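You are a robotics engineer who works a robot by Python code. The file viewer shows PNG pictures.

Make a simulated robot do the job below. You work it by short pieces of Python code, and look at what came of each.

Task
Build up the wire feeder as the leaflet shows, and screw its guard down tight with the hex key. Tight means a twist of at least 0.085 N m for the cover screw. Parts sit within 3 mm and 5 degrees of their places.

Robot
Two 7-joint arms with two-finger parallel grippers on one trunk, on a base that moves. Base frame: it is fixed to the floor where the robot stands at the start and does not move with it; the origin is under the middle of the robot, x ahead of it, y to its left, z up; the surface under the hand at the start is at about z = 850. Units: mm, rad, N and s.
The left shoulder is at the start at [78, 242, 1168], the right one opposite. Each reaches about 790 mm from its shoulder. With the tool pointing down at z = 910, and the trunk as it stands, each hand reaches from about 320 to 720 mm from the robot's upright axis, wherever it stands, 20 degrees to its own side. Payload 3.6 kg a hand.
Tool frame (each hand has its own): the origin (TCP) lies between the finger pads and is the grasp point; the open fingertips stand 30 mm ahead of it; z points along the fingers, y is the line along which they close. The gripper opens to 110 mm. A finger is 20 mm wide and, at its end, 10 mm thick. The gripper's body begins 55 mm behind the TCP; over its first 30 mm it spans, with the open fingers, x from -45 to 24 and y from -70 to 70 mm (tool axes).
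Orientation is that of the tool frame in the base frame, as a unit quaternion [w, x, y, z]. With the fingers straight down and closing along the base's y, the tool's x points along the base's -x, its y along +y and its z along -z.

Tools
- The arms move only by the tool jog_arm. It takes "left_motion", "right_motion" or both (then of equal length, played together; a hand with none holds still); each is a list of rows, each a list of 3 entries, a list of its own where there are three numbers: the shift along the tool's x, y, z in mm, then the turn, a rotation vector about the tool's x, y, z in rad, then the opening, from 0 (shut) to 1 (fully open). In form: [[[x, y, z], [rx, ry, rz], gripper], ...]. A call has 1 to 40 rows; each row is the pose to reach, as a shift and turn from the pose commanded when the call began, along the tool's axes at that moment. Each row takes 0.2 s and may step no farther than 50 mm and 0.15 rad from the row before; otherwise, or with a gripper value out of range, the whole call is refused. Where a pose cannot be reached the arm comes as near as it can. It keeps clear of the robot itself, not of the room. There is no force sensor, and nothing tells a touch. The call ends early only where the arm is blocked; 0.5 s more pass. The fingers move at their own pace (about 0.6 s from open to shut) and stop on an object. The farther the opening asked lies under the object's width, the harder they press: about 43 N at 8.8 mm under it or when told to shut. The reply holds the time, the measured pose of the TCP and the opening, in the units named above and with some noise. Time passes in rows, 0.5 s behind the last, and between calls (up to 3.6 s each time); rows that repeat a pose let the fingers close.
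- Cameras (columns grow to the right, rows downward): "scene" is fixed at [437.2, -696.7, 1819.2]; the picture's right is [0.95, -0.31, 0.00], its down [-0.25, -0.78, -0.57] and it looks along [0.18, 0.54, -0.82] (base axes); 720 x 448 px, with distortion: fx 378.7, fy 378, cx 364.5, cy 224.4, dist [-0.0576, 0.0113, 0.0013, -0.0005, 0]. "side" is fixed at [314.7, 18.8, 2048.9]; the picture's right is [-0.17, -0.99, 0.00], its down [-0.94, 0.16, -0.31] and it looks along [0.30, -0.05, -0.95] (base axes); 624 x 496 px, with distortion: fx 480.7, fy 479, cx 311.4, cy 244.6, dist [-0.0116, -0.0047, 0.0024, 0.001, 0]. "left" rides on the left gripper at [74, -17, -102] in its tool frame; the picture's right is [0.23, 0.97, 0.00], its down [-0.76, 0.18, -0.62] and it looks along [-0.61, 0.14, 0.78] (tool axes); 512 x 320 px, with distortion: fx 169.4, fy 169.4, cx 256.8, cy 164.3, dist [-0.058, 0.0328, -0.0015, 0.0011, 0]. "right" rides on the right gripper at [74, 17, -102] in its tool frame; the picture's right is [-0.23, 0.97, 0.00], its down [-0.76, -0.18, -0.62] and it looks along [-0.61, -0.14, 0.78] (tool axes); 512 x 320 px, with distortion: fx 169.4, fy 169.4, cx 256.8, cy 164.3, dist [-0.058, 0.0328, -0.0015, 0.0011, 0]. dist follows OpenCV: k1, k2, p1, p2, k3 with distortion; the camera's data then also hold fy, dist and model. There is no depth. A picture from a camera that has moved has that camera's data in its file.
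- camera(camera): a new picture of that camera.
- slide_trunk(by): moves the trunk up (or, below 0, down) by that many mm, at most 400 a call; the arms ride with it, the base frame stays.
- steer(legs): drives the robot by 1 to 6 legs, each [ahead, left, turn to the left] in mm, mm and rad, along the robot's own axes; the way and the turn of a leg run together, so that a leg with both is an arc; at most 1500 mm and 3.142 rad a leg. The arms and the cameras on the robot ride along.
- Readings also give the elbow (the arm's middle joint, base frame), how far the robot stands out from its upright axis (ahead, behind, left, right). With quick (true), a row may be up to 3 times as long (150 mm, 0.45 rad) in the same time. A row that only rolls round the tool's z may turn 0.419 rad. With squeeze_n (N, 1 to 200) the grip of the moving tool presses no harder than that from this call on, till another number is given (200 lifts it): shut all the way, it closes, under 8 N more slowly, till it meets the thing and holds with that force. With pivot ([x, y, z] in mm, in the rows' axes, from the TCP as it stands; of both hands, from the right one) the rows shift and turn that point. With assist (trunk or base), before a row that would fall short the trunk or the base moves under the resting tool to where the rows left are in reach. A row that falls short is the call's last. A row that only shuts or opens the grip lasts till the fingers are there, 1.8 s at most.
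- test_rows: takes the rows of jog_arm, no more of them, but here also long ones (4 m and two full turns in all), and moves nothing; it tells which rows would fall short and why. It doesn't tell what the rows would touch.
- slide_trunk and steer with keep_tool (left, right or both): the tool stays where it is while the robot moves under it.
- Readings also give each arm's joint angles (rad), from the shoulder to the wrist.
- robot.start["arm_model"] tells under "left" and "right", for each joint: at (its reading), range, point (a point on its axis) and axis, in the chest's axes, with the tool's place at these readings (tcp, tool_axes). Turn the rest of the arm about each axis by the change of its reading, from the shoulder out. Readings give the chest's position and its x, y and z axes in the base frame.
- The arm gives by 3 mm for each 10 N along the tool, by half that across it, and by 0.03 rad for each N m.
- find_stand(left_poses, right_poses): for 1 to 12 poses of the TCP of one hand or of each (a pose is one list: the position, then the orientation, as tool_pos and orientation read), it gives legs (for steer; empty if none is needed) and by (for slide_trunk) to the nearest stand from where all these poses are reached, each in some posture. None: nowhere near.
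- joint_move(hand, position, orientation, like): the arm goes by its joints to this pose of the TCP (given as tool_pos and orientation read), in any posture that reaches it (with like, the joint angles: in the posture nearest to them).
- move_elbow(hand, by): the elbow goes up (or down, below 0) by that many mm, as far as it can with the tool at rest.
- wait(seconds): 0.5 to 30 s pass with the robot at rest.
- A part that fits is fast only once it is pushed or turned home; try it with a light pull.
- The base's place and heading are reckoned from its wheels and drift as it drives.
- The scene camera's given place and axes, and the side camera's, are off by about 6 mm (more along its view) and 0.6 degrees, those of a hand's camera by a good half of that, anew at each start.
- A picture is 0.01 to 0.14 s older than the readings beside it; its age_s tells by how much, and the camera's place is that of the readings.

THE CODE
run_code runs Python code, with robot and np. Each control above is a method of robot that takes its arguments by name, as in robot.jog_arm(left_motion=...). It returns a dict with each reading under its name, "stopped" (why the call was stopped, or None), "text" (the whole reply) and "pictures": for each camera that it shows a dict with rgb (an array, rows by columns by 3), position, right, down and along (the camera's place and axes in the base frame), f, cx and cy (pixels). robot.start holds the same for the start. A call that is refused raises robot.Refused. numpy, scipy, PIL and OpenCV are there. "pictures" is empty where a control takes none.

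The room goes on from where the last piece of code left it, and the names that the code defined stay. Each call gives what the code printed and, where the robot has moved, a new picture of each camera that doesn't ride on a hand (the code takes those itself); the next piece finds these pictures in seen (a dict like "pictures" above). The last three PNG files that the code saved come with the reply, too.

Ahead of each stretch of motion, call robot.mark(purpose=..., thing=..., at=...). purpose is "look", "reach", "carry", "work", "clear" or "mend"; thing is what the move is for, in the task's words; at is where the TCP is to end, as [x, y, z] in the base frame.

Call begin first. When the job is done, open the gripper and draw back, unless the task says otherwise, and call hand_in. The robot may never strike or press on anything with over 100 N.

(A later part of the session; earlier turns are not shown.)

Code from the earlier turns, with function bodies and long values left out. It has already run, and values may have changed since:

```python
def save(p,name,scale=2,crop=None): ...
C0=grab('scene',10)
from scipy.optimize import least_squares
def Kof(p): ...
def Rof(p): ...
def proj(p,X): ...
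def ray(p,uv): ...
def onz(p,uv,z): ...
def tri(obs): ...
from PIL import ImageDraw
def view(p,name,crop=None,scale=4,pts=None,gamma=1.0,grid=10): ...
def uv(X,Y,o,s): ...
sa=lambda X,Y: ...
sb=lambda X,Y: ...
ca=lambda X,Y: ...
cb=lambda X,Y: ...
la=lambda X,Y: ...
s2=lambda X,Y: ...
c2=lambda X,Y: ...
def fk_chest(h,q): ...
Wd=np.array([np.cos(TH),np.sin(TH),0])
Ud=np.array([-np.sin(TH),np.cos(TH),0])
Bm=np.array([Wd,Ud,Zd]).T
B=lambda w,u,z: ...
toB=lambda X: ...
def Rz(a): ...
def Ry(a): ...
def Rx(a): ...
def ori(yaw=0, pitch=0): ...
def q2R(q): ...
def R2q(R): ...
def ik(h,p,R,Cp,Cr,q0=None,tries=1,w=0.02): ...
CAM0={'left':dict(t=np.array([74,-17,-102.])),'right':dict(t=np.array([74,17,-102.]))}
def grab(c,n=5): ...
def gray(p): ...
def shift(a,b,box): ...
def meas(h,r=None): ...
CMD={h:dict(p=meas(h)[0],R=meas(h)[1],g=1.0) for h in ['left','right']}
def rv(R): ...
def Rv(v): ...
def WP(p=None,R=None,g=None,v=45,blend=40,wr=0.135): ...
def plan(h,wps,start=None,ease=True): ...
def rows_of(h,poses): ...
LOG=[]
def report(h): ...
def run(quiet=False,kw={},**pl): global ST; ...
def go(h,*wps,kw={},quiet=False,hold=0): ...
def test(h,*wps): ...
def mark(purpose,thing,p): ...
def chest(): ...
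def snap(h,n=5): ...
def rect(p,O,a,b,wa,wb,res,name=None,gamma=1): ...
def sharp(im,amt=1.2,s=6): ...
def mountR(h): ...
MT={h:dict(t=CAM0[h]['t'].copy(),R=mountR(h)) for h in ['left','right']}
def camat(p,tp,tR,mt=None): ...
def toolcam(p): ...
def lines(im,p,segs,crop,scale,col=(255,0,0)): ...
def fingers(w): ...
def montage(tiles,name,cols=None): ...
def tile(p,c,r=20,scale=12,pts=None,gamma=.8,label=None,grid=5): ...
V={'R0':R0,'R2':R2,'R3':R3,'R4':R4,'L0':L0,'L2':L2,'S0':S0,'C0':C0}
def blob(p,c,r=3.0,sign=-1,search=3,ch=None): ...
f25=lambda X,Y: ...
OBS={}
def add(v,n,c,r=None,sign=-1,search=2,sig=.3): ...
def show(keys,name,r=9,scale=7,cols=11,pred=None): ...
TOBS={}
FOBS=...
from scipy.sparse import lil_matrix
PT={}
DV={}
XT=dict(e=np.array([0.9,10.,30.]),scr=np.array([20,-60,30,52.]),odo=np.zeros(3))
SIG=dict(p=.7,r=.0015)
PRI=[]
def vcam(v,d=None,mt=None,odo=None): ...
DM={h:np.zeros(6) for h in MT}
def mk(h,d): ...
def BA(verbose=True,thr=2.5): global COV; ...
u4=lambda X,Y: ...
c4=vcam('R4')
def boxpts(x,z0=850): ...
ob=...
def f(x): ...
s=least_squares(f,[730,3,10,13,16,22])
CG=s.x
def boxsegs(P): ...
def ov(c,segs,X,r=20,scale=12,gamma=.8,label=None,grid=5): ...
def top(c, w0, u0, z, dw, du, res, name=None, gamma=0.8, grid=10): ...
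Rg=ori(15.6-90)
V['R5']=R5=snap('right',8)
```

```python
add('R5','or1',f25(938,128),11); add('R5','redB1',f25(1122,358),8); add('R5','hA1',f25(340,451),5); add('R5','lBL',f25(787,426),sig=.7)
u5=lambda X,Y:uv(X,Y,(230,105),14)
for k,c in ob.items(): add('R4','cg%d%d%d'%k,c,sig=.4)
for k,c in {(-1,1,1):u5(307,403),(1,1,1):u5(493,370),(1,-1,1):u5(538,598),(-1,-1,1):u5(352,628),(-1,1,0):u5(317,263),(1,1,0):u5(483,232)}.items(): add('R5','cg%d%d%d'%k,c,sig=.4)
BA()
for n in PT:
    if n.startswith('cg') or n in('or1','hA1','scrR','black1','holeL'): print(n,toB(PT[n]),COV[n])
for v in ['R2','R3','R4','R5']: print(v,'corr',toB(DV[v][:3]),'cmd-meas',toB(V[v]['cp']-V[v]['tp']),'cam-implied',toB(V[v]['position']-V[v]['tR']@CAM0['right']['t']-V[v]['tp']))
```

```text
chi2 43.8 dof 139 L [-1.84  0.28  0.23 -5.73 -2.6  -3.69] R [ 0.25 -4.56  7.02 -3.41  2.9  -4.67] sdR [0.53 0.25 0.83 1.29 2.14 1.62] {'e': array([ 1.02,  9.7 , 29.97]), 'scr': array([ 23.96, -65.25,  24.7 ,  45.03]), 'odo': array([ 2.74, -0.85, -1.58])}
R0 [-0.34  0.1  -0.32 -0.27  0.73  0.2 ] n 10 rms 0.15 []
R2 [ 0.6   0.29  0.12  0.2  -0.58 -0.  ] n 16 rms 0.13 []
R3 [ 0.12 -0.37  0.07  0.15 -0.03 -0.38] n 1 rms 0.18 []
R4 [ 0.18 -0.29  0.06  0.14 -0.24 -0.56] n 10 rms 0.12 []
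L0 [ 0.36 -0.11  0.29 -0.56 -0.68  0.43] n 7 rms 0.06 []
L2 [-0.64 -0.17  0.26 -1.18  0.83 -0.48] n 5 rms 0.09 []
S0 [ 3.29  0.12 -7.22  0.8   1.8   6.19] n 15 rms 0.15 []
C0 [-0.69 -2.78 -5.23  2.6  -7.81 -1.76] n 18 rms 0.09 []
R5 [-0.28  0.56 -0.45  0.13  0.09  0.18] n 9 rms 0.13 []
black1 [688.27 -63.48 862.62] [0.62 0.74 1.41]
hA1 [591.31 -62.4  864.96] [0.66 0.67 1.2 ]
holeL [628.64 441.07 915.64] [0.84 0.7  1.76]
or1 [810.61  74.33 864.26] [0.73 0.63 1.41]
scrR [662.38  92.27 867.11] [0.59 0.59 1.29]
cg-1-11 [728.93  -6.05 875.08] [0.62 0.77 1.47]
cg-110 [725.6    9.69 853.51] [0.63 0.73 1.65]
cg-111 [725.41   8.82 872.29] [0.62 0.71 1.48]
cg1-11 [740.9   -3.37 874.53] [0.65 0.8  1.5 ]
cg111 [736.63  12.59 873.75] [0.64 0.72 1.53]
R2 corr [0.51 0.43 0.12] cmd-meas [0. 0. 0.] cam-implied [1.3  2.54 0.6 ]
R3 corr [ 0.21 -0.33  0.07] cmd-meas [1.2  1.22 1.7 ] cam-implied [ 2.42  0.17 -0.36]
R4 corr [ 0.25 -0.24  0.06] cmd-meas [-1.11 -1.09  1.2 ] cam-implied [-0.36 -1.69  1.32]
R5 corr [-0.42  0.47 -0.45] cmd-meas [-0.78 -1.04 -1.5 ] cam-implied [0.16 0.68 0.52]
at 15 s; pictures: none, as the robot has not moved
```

```python
def dB(w=0,u=0,z=0): return B(w,u,z)
def grip(h,g=0,N=None,quiet=False):
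    c=dict(CMD[h]); c['g']=g
    return run(quiet=quiet,kw=({} if N is None else {'squeeze_n':N}),**{h:[c]})
go('right',WP(CMD['right']['p']+dB(-1.2,-1.5,-16.3),v=12))
grip('right',0,20)
V['R6']=R6=snap('right',8)
view(R6,'a.png',(215,105,315,185),12)
```

```text
t 16.2 rows 3 chest [ 273.02  273.55 1170.2 ]
right at [733.22   4.06 895.7 ] err [0.52 2.16 2.  ] mrad [-1.  3.  1.] w 30.0 q [ 1.75  0.83 -1.85  1.66 -2.04  1.55 -1.48]
t 17.6 rows 1 chest [ 273.14  273.48 1170.2 ]
right at [733.44   4.02 895.4 ] err [0.74 2.12 1.7 ] mrad [ 1.  6. -2.] w 11.3 q [ 1.75  0.82 -1.85  1.65 -2.04  1.56 -1.48]
at 18 s; pictures: scene, side, a.png
```

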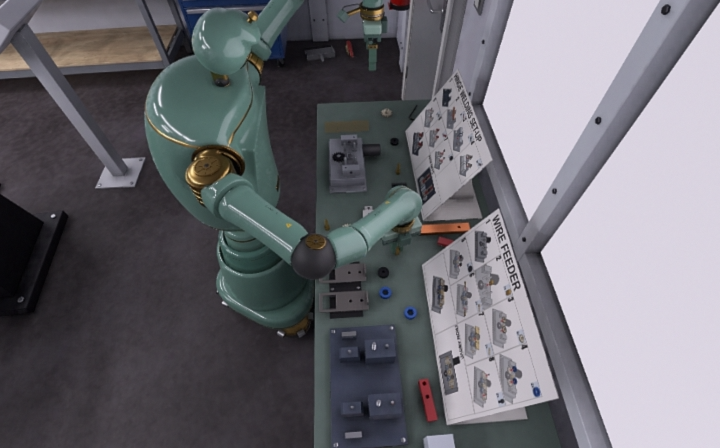

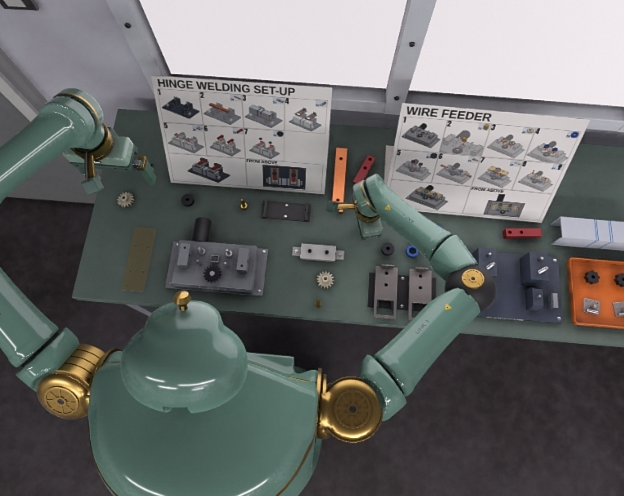

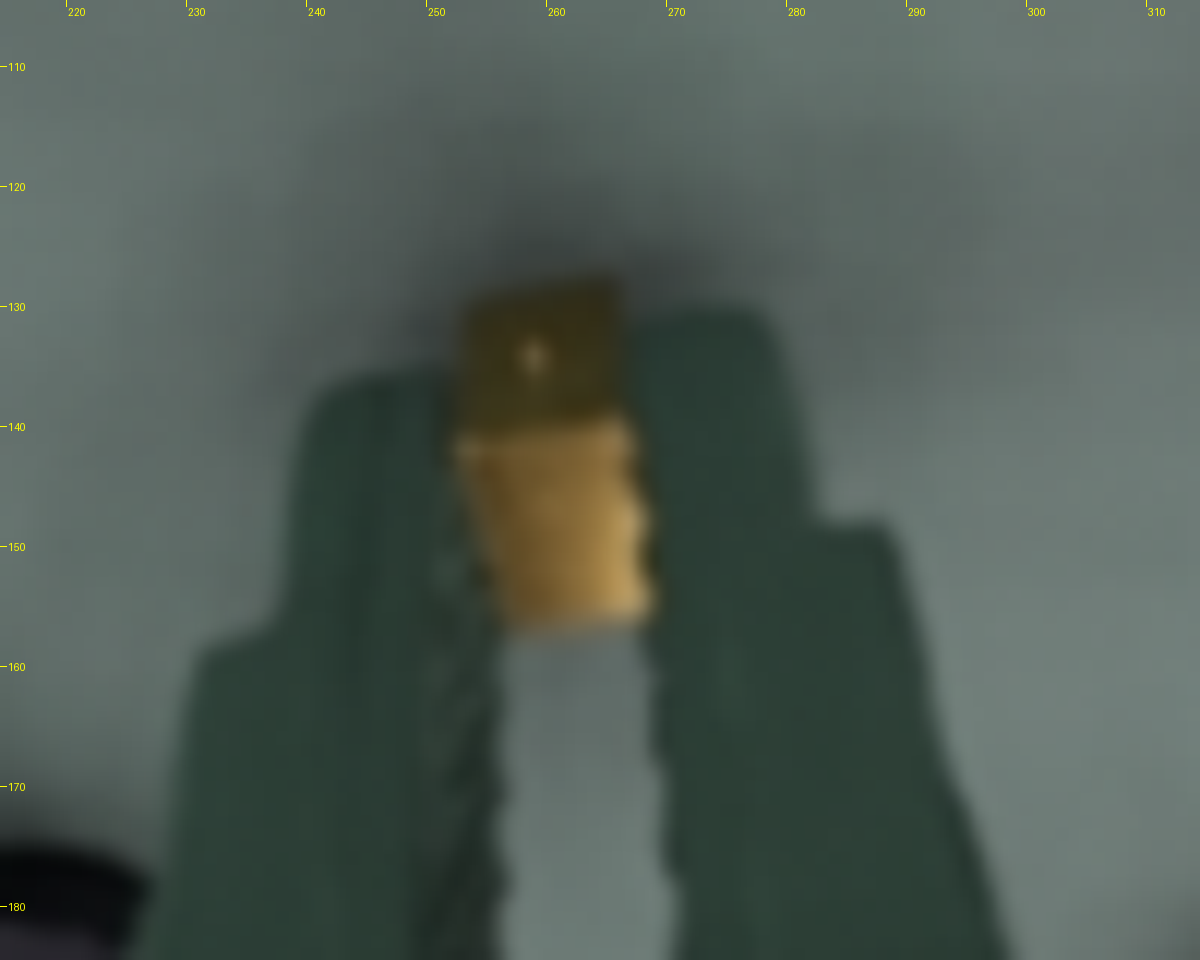

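```python
mark("carry","centre guide",B(611.5,368.5,933))
p0=CMD['right']['p']
go('right',WP(p0+dB(z=50),v=25,blend=30),WP(B(640,250,1005),ori(-86),blend=80),WP(B(613,362,990),ori(-90)))
V['R7']=R7=snap('right',8)
view(R7,'a.png',None,2.5,grid=50)
view(R7,'b.png',(190,20,340,170),8)
```

```text
t 20.6 rows 12 chest [ 273.14  273.48 1170.2 ]
right at [612.75 361.38 991.2 ] err [-0.25 -0.62  1.2 ] mrad [ 2. -1. -1.] w 0.0 q [ 1.84 -0.05 -1.63  1.6  -2.04  1.82 -0.51]
at 21 s; pictures: scene, side, a.png, b.png
```

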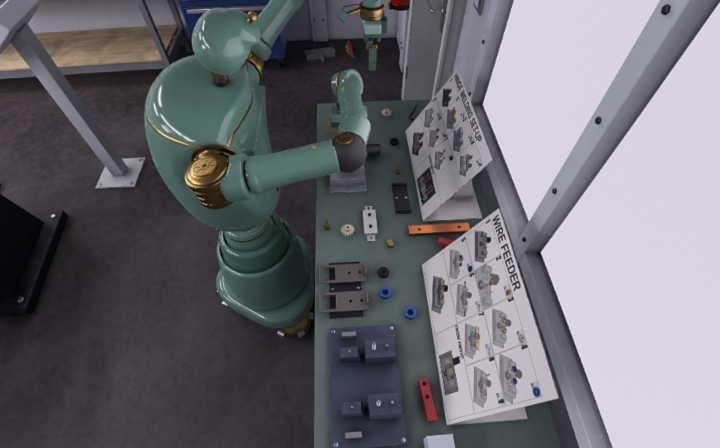

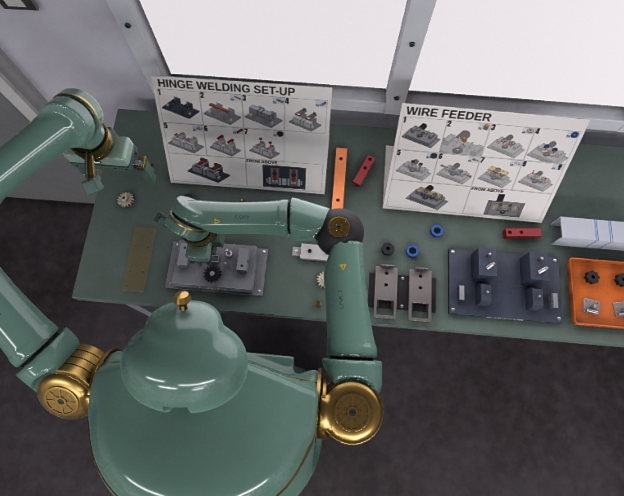

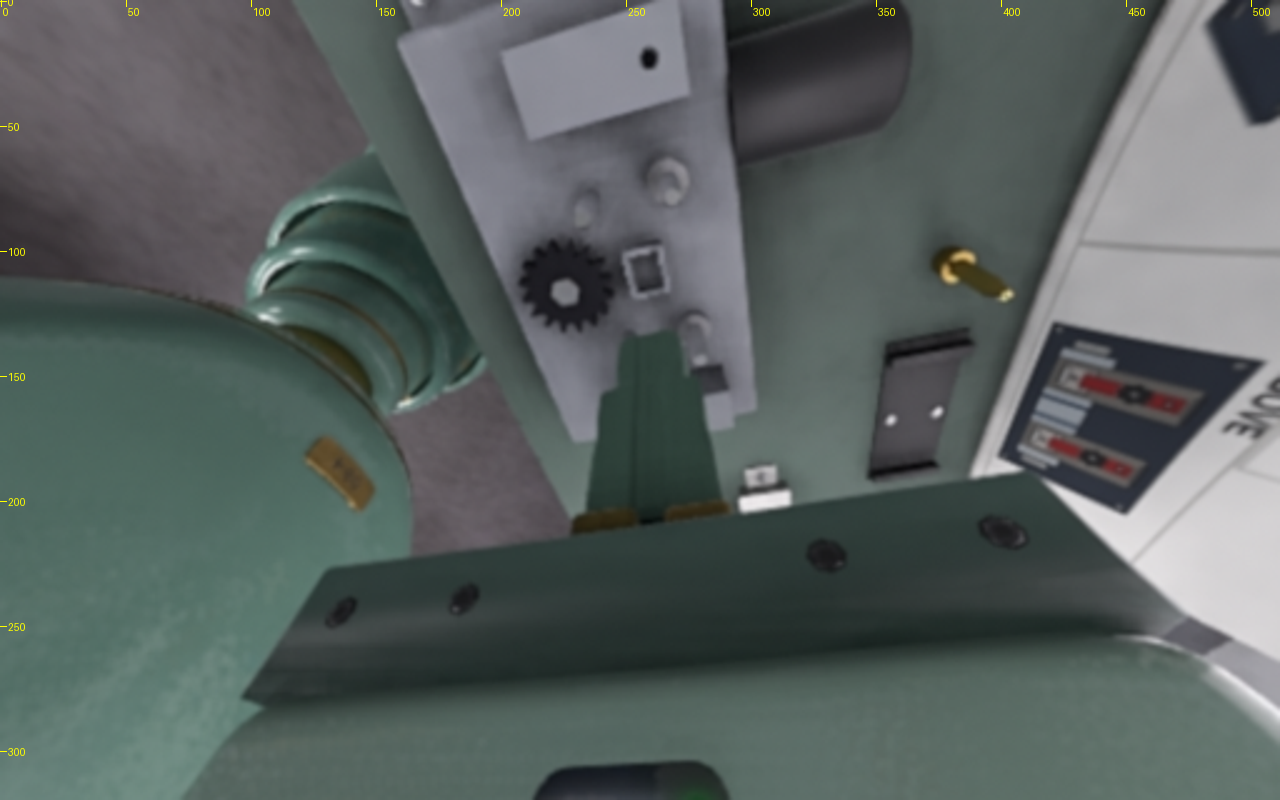

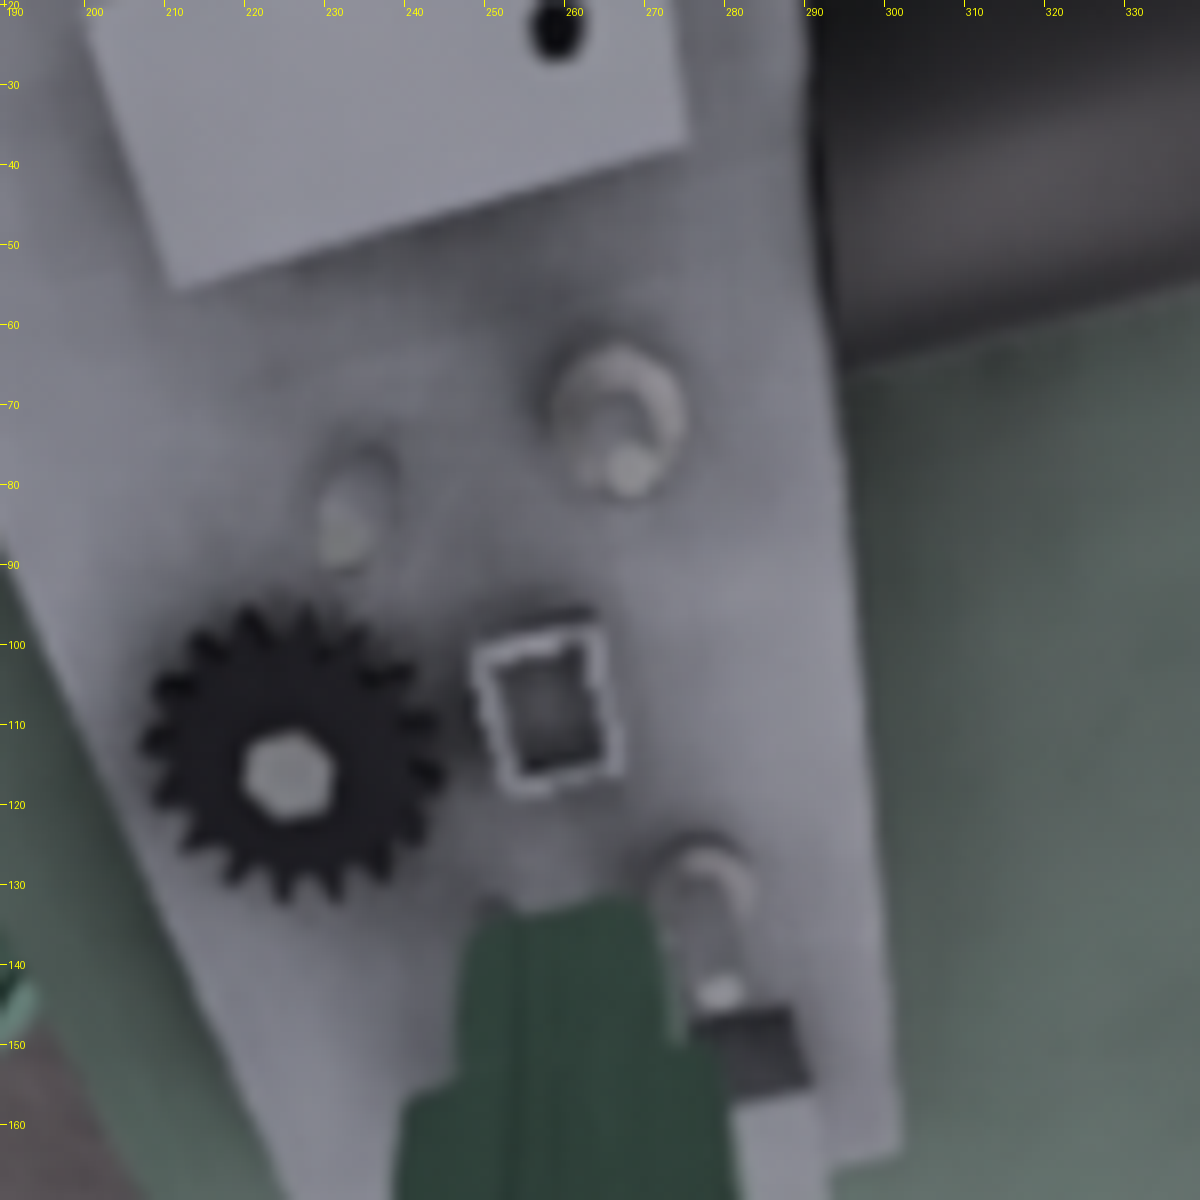

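```python
C2=grab('scene',10); S2=grab('side',6)
for n,p,ref in [('C2',C2,'C0'),('S2',S2,'S0')]: V[n]=p; DV[n]=DV[ref].copy()
u6=lambda X,Y:uv(X,Y,(215,105),12)
tc=toolcam(R6)
ob6={(1,-1,1):u6(448,442),(1,1,1):u6(630,413),(-1,1,1):u6(657,617),(-1,-1,1):u6(497,640),(1,-1,0):u6(460,298),(1,1,0):u6(620,270)}
def f(x):
    R=Rv([0,x[3],0]); return np.ravel([proj(tc,x[:3]+R@np.array([k[0]*8,k[1]*6,-k[2]*20]))[0]-v for k,v in ob6.items()])
s=least_squares(f,[0,0,40,0]); print(s.x,s.fun)
for k in [(1,-1,1),(1,1,1),(1,-1,0),(1,1,0)]:
    d=ray(tc,ob6[k]); print(k,tc['position']+d*(k[1]*6-tc['position'][1])/d[1])
montage([tile(C2,(392,246),16,20),tile(C0,(392,246),16,20)],'a.png',2)
view(R6,'b.png',None,2.5,grid=50)
print(LOG[-1][1]['text']); print(LOG[-2][1]['text'])
```

```text
[ 0.97 -0.05 39.22  0.  ] [-0.17  0.34 -0.16 -0.25  1.16 -0.65  0.31  0.04 -0.68  0.51 -0.48  0.04]
(1, -1, 1) [ 8.68 -6.   20.13]
(1, 1, 1) [ 8.44  6.   19.68]
(1, -1, 0) [ 6.98 -6.   44.03]
(1, 1, 0) [ 5.07  6.   47.11]
clock: 20.6
left_tool_pos: [798.2, 324.0, 1199.0]
left_orientation: [0.0, 0.128, 0.992, 0.001]
left_width: 110.0
left_joint angles: [2.445, 0.761, -1.857, 1.635, 2.861, -2.194, 1.625]
left_elbow: [647.2, 565.5, 1319.8]
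right_tool_pos: [683.7, 196.5, 991.2]
right_orientation: [0.0, 0.791, 0.612, 0.001]
right_width: 0.0
right_joint angles: [1.838, -0.047, -1.63, 1.599, -2.042, 1.817, -0.506]
right_elbow: [600.9, -79.7, 1196.9]
right joints allow a turn about the tool's z of: [3.84, -2.443]
trunk travel left (down, up): [-284.0, 479.0]
robot x, y, heading: [277.9, 207.8, -0.259]
stands out: [527.0, 326.0, 510.0, 298.0]
chest position: [332.9, 196.4, 1170.2]
chest axes: [[0.9537, -0.2526, -0.1631], [0.256, 0.9667, 0.0], [0.1577, -0.0418, 0.9866]]
clock: 17.6
left_tool_pos: [798.2, 324.1, 1199.0]
left_orientation: [0.0, 0.128, 0.992, 0.001]
left_width: 110.0
left_joint angles: [2.445, 0.761, -1.857, 1.635, 2.861, -2.194, 1.625]
left_elbow: [647.2, 565.5, 1319.8]
right_tool_pos: [711.1, -179.7, 895.4]
right_orientation: [-0.003, 0.701, 0.713, -0.001]
right_width: 11.3
right_joint angles: [1.745, 0.824, -1.847, 1.651, -2.039, 1.557, -1.48]
right_elbow: [459.7, -304.2, 1160.9]
right joints allow a turn about the tool's z of: [4.887, -1.571]
trunk travel left (down, up): [-284.0, 479.0]
robot x, y, heading: [277.9, 207.8, -0.259]
stands out: [581.0, 326.0, 510.0, 524.0]
chest position: [332.9, 196.4, 1170.2]
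chest axes: [[0.9537, -0.2526, -0.1631], [0.256, 0.9667, 0.0], [0.1577, -0.0418, 0.9866]]
at 21 s; pictures: a.png, b.png
```

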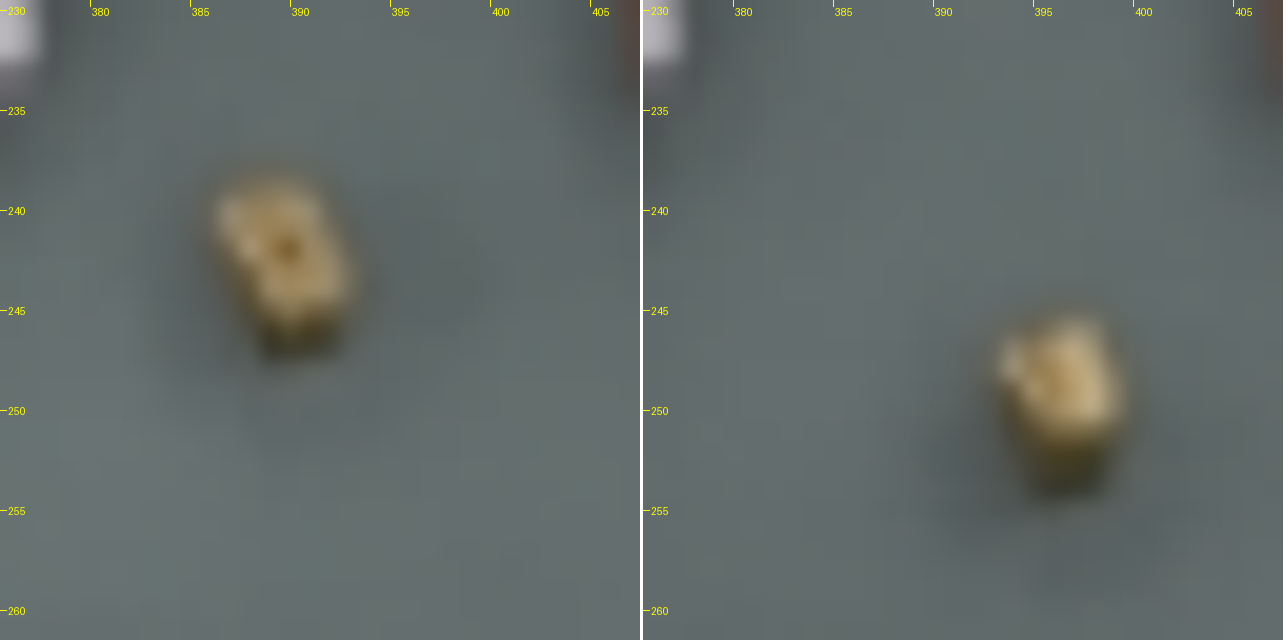

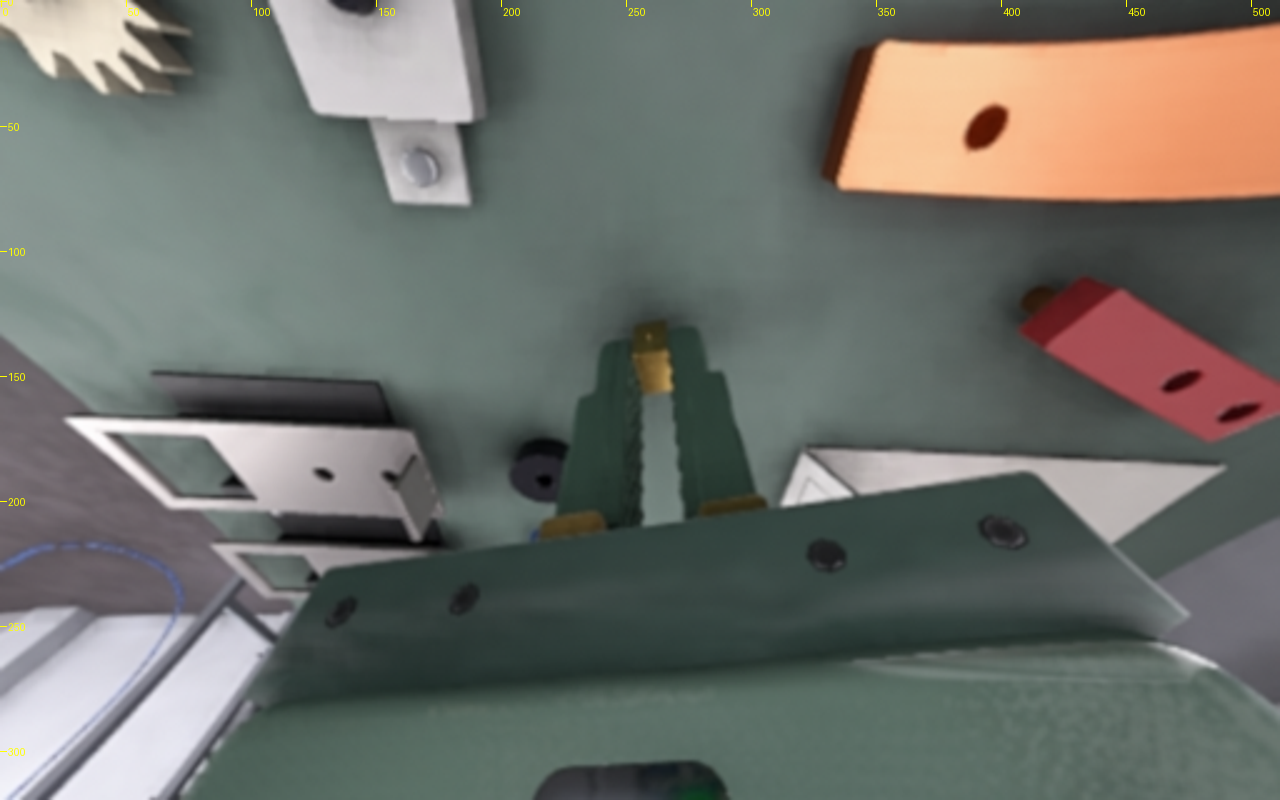

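```python
cg=toB(onz(vcam('C2'),(390,241.8),869)); print(cg)
mark("mend","centre guide",B(cg[0],cg[1],885))
go('right',WP(B(660,220,990),ori(-83,-3),0.15,blend=80),WP(B(cg[0]-3,cg[1]+10,925),ori(-74,-8),0.3))
V['R8']=R8=snap('right',10)
view(R8,'a.png',None,2.5,grid=50)
q=proj(vcam('R8'),B(cg[0],cg[1],865))[0]; print(q)
tile(R8,q,25,20).save('b.png')
```

```text
[717.18  29.69 869.  ]
t 23.2 rows 9 chest [ 274.51  272.59 1170.7 ]
right at [714.52  41.26 924.5 ] err [ 0.34  1.58 -0.5 ] mrad [-1.  3. -5.] w 33.4 q [ 1.89  0.72 -1.94  1.79 -2.12  1.66 -1.28]
[260.9 129.9]
at 23 s; pictures: scene, side, a.png, b.png
```

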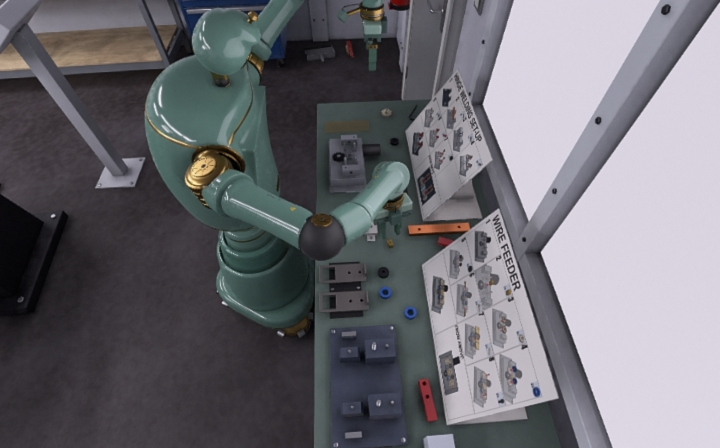

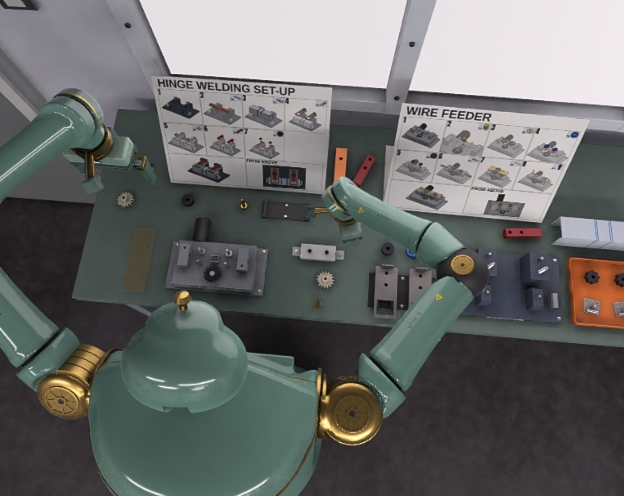

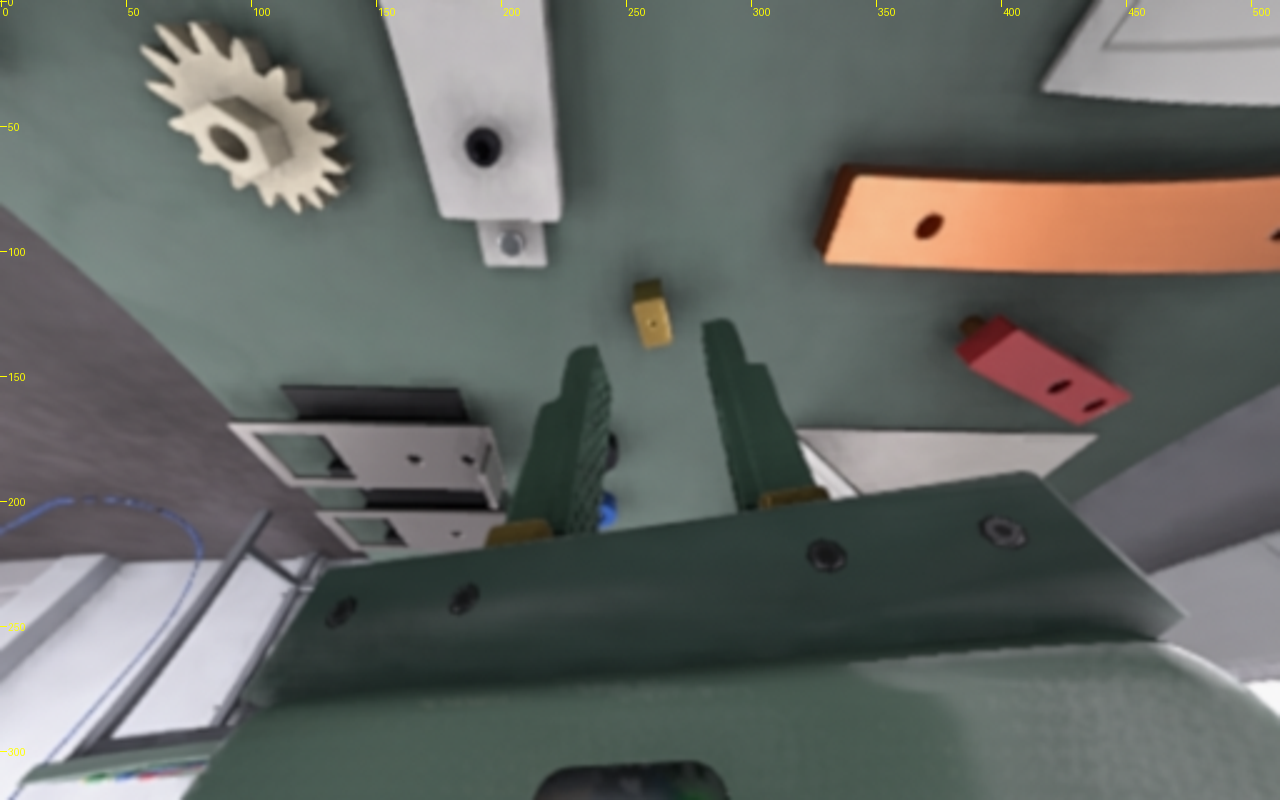

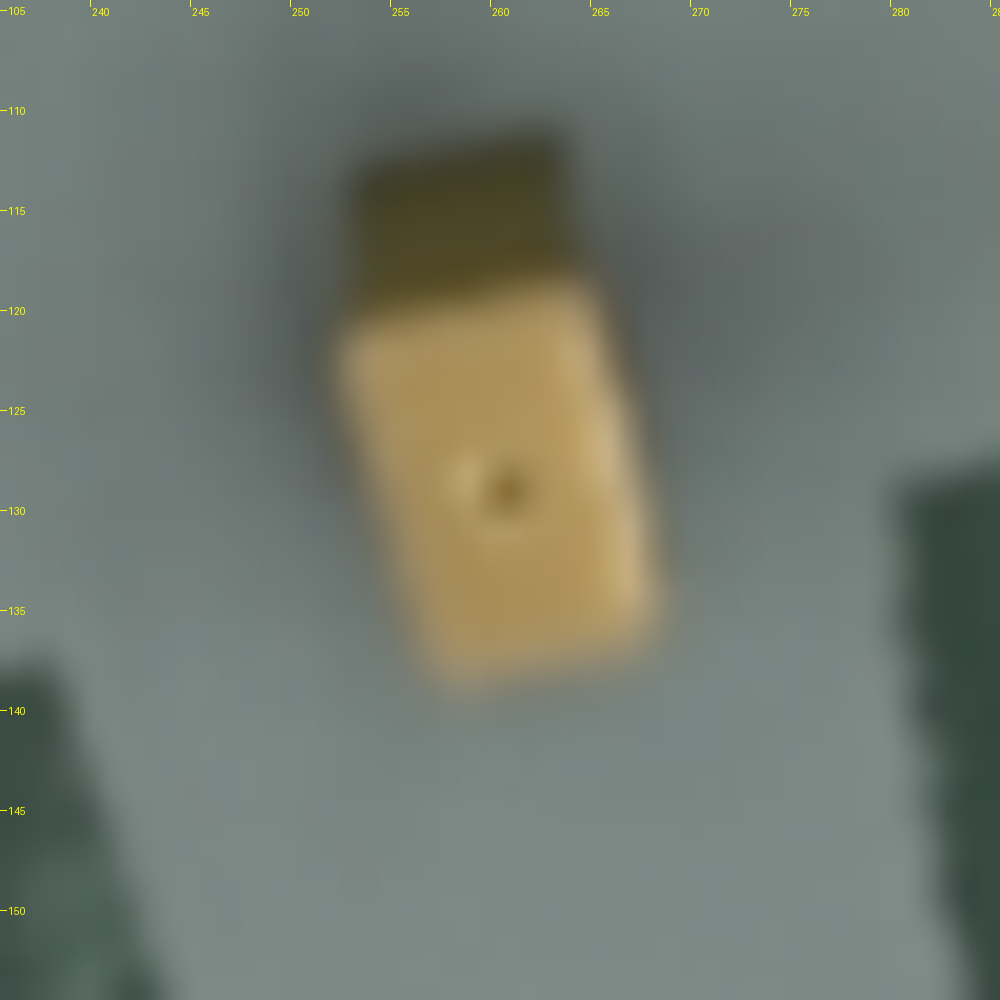

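```python
add('R8','or1',f25(929,226),8); add('R8','redB1',f25(1059,386),6); add('R8','hA1',f25(415,459),4); add('R8','hA2',f25(468,460),3.5); add('R8','hB1',f25(456,533),2.5,search=1); add('R8','gear1',f25(229,143),11,sig=.8); add('R8','scrR',f25(483,147),10,sig=.6)
add('R6','or1',f25(986,127),13); add('R6','redB1',f25(1182,381),10); add('R6','hA1',f25(323,473),5.5); add('R6','black1',f25(544,481),4.5)
add('R7','holeL',f25(649,58),6)
BA()
u8=lambda X,Y:uv(X,Y,(236,105),20)
ob={(-1,1,1):u8(330,332),(1,1,1):u8(590,272),(1,-1,1):u8(680,648),(-1,-1,1):u8(440,715),(-1,1,0):u8(345,170),(1,1,0):u8(570,120)}
c8=vcam('R8')
def f(x):
    P=boxpts(np.r_[x[:3],12,x[4],x[5]],x[3]); return np.r_[np.ravel([proj(c8,P[k])[0]-v for k,v in ob.items()]),(x[3]-852.7)*2]
s=least_squares(f,[717,30,15,852,20,16]); print(s.x,s.fun); CG2=s.x
print('hole',toB(onz(c8,(260.3,129),s.x[3]+s.x[5])), 'tcp',toB(R8['tp']+DV['R8'][:3]))
def tipto(tip,R,d=30): return np.asarray(tip)-R[:,2]*d
Ra=ori(CG2[2]-90,-36); Rb=ori(-90,54)
test('right',WP(tipto(B(CG2[0],CG2[1],861),Ra),Ra),WP(B(715,0,900),Rb))
```

```text
chi2 66.1 dof 163 L [-1.84  0.29  0.47 -5.83 -3.36 -3.76] R [ 0.24 -4.59  7.25 -3.38  2.11 -5.06] sdR [0.47 0.24 0.73 1.24 1.86 1.56] {'e': array([ 0.95,  9.69, 29.96]), 'scr': array([ 23.98, -65.09,  24.68,  44.98]), 'odo': array([ 2.42, -0.89, -1.68])}
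R0 [-0.36  0.05 -0.36 -0.36  0.71  0.13] n 10 rms 0.17 []
R2 [ 0.6   0.36  0.14  0.15 -0.54 -0.78] n 16 rms 0.20 [('gear1', [0.8, 0.4])]
R3 [ 0.12 -0.36  0.06  0.13 -0.02 -0.36] n 1 rms 0.17 []
R4 [ 0.23 -0.31  0.01  0.14 -0.34 -0.96] n 10 rms 0.14 []
L0 [ 0.38 -0.06  0.28 -0.45 -0.74  0.54] n 7 rms 0.06 []
L2 [-0.62 -0.15  0.31 -1.21  0.84 -0.6 ] n 5 rms 0.09 []
S0 [ 1.76  2.13 -7.93 -0.56  0.31  5.35] n 15 rms 0.16 []
C0 [-2.27 -2.7  -5.59  2.26 -9.53 -2.07] n 18 rms 0.13 []
R5 [ 0.05  0.55 -0.5   0.38 -0.03 -0.46] n 9 rms 0.15 []
R6 [-0.47 -0.02 -0.48 -0.39  0.01  0.97] n 4 rms 0.10 []
R7 [ 0.03 -0.11 -0.   -0.04 -0.01 -0.03] n 1 rms 0.01 []
R8 [0.05 0.04 0.58 0.19 0.3  1.12] n 7 rms 0.53 []
[717.3   31.56  16.51 852.71  23.07  14.95] [ 0.49 -0.07 -0.14  0.17 -0.27  0.47  0.44 -0.55 -0.43  0.05 -0.09 -0.12  0.02]
hole [716.35  32.17 867.66] tcp [714.55  41.32 925.08]
every row is in reach
at 23 s; pictures: scene, side
```

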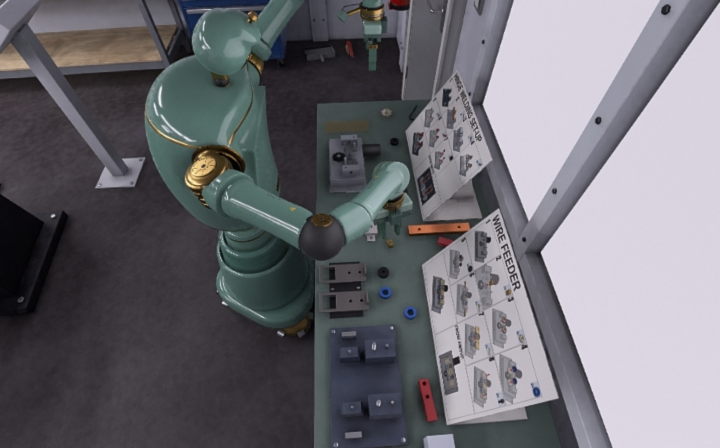

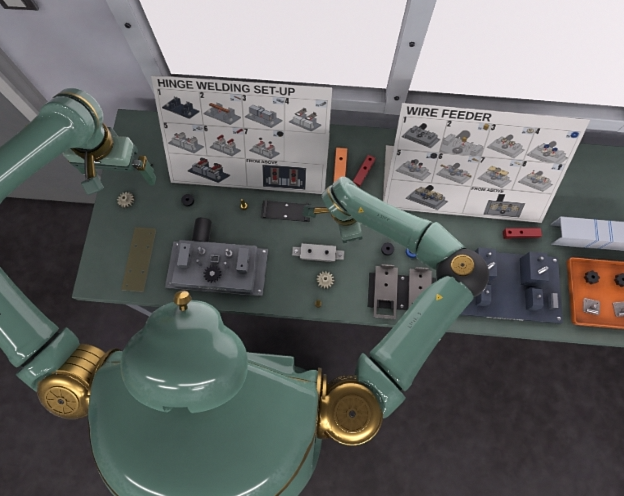

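```python
cB=B(717.0,31.7,861)-dB(.4,1.4,.3)
Ra=ori(16.5-90,-36)
go('right',WP(tipto(cB,Ra,48),Ra,0.25,v=25,blend=10),WP(tipto(cB,Ra),v=10))
p,R=meas('right'); print('tip',toB(p+30*R[:,2]))
V['R9']=R9=snap('right',5)
tile(R9,(260,140),35,14).save('a.png')
grip('right',0,200)
R10=snap('right',5)
tile(R10,(260,140),35,14).save('b.png')
```

```text
t 24.7 rows 6 chest [ 274.55  272.81 1170.7 ]
right at [711.45  48.73 886.1 ] err [-0.14  1.53  1.13] mrad [ 1. -2. -0.] w 27.6 q [ 1.9   0.39 -2.21  1.77 -2.42  1.86 -1.05]
tip [716.5   31.84 861.83]
t 25.2 rows 1 chest [ 274.55  272.81 1170.7 ]
right at [710.92  48.8  886.4 ] err [-0.68  1.6   1.43] mrad [ 0. -1.  3.] w 10.9 q [ 1.9   0.39 -2.21  1.77 -2.42  1.86 -1.04]
at 25 s; pictures: scene, side, a.png, b.png
```

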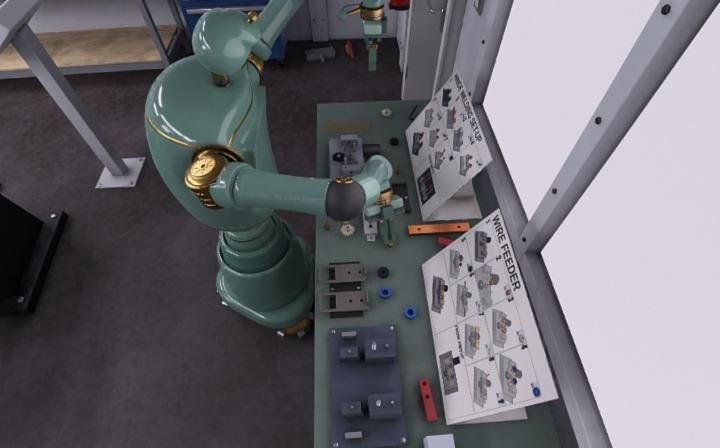

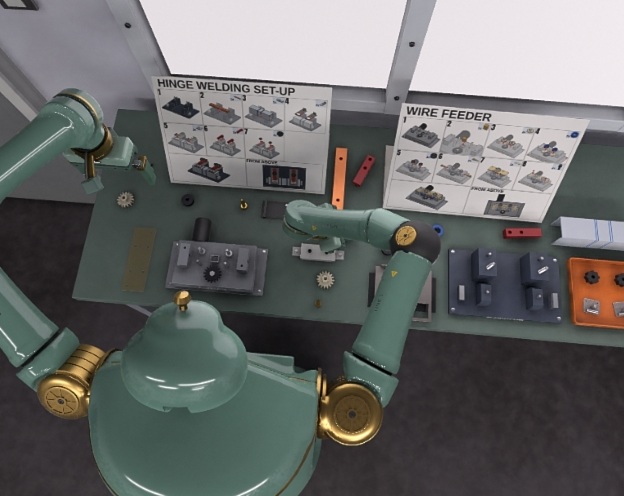

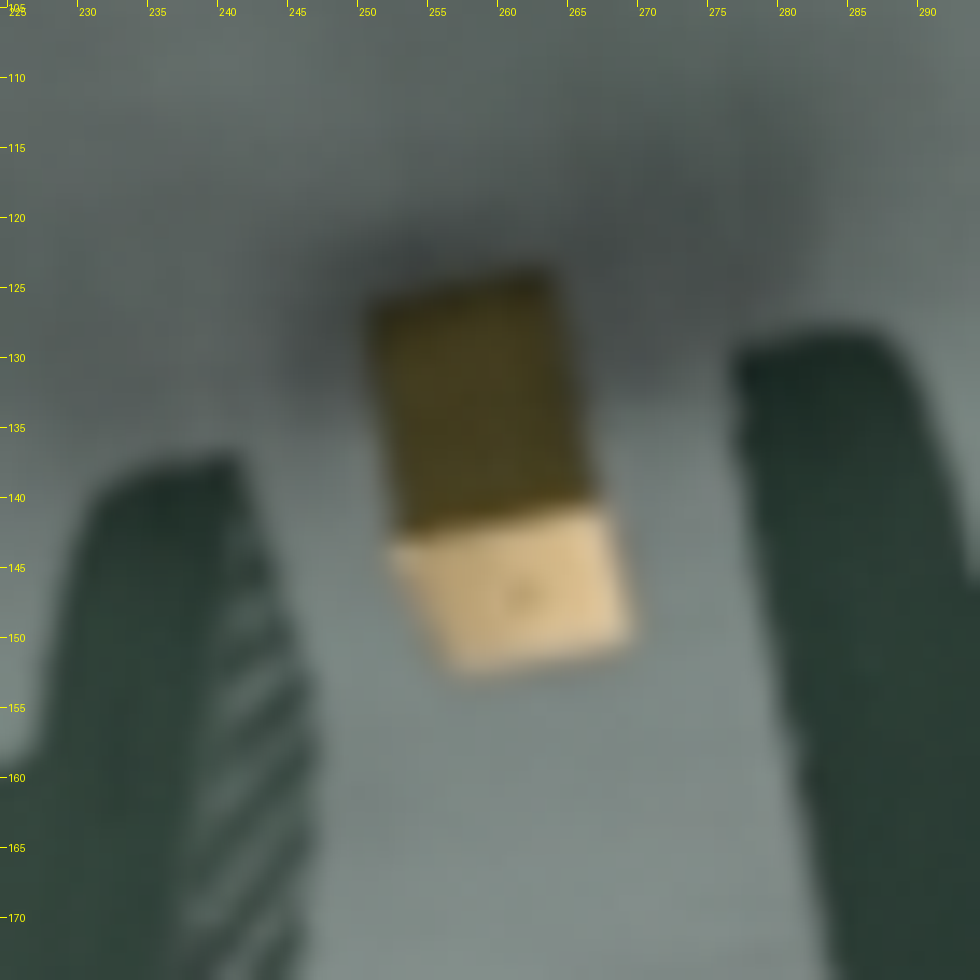

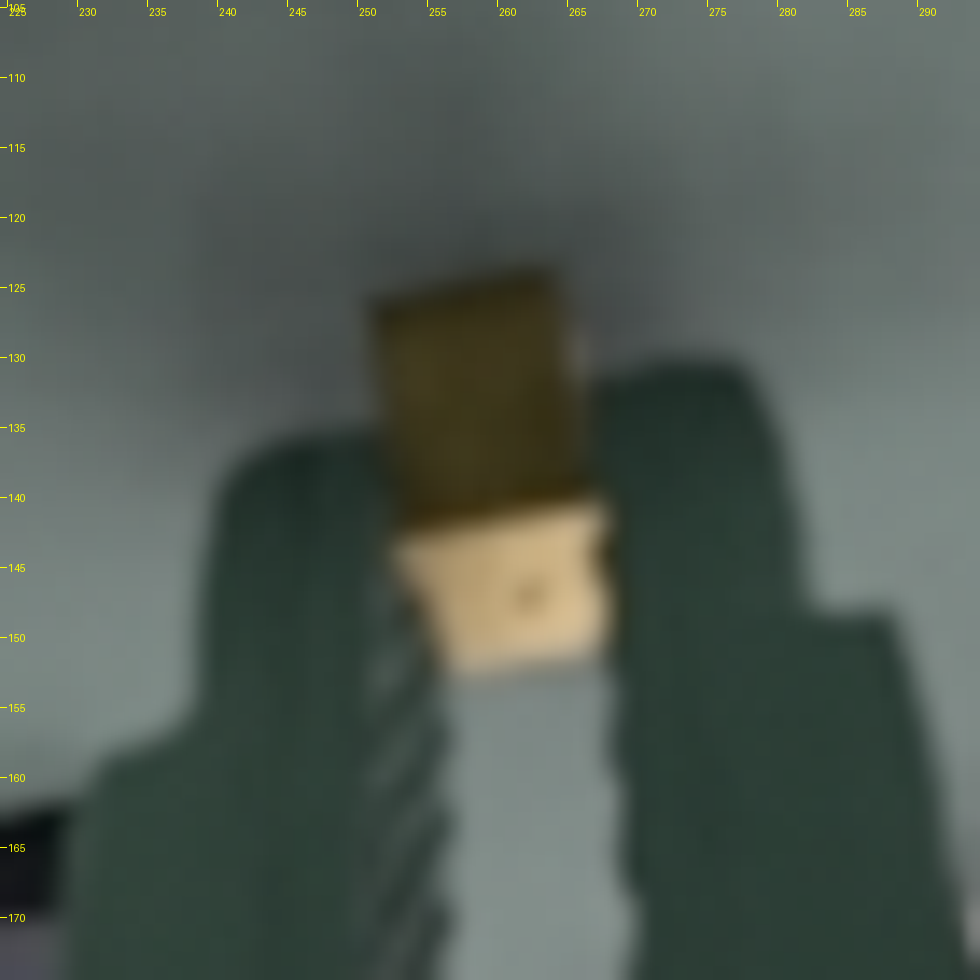

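```python
TIP=np.array([0,0,30.])
def plant(h,wps,off=TIP,start=None):
    s=dict(start or CMD[h]); s['p']=s['p']+s['R']@off
    return [dict(q,p=q['p']-q['R']@off) for q in plan(h,wps,s)]
def got(h,*wps,off=TIP,kw={},hold=0,quiet=False):
    ps=plant(h,wps,off); r=run(quiet=quiet,kw=kw,**{h:ps+[ps[-1]]*hold})
    p,R=meas(h)
    if not quiet: print('  pt',toB(p+R@off))
    return r
def ctip(h,off=TIP): return CMD[h]['p']+CMD[h]['R']@off
def mtip(h,off=TIP): p,R=meas(h); return p+R@off
got('right',WP(cB+dB(z=7),ori(-75,-26),v=8,blend=1),WP(B(714,30,869),ori(-88,40),blend=1),WP(B(714,30,865.5),ori(-90,54)))
R11=snap('right',5); tile(R11,(260,140),35,14).save('a.png')
```

```text
t 28.2 rows 13 chest [ 274.58  272.71 1170.7 ]
right at [714.81   7.36 884.  ] err [0.81 1.63 0.87] mrad [-1. -2.  1.] w 10.9 q [ 1.28  1.05 -1.47  1.44 -1.09  1.25 -1.96]
  pt [714.84  31.61 866.34]
at 28 s; pictures: scene, side, a.png
```

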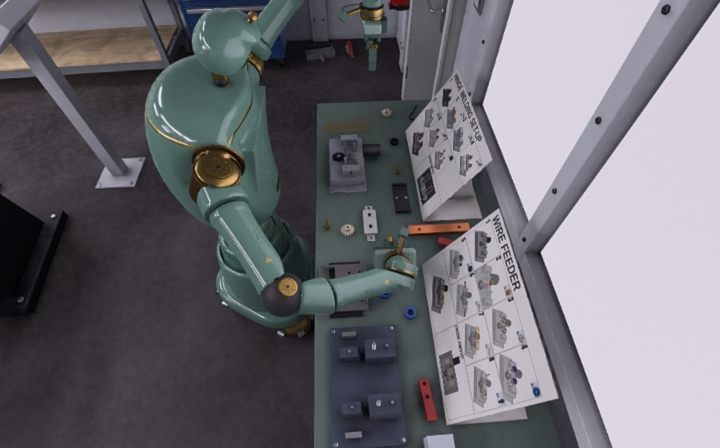

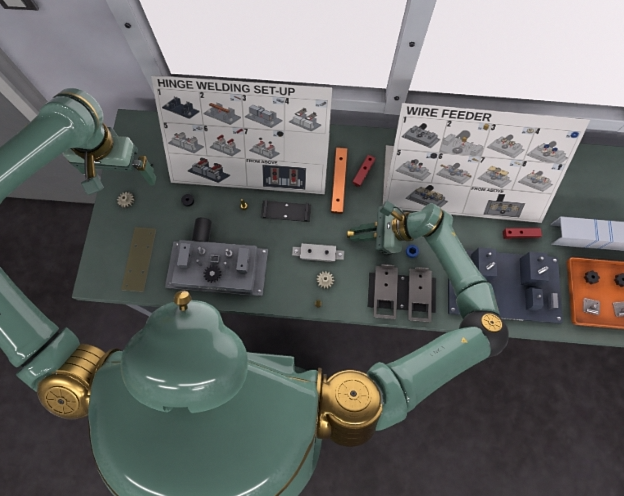

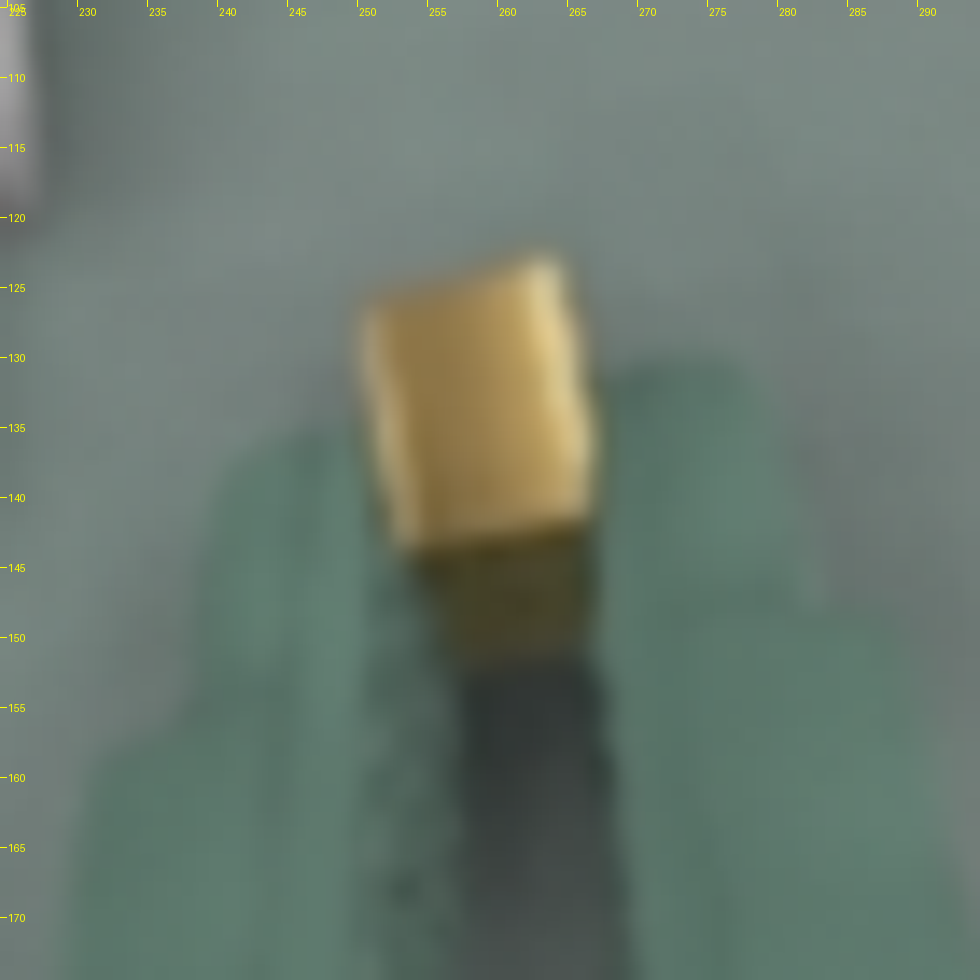

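```python
got('right',WP(ctip('right')+dB(z=-3.2),v=3))
grip('right',0.23)
got('right',WP(B(714,31.0,862.0),ori(-90,0)))
V['R12']=R12=snap('right',6); tile(R12,(260,140),35,14).save('a.png')
```

```text
t 28.9 rows 3 chest [ 274.6   272.61 1170.7 ]
right at [715.01   7.   882.1 ] err [1.01 1.27 2.17] mrad [-2. -1. -1.] w 10.9 q [ 1.28  1.05 -1.47  1.44 -1.09  1.25 -1.96]
  pt [715.05  31.24 864.43]
t 29.5 rows 1 chest [ 274.51  272.59 1170.7 ]
right at [714.17   6.26 881.7 ] err [0.17 0.53 1.77] mrad [-2. -2. -3.] w 25.7 q [ 1.28  1.05 -1.47  1.44 -1.09  1.25 -1.96]
t 31.5 rows 8 chest [ 274.65  272.83 1170.7 ]
right at [714.34  32.75 893.3 ] err [0.34 1.75 1.3 ] mrad [-0.  3. -2.] w 25.7 q [ 1.75  0.8  -1.86  1.75 -2.06  1.55 -1.08]
  pt [714.26  32.74 863.3 ]
at 32 s; pictures: scene, side, a.png
```

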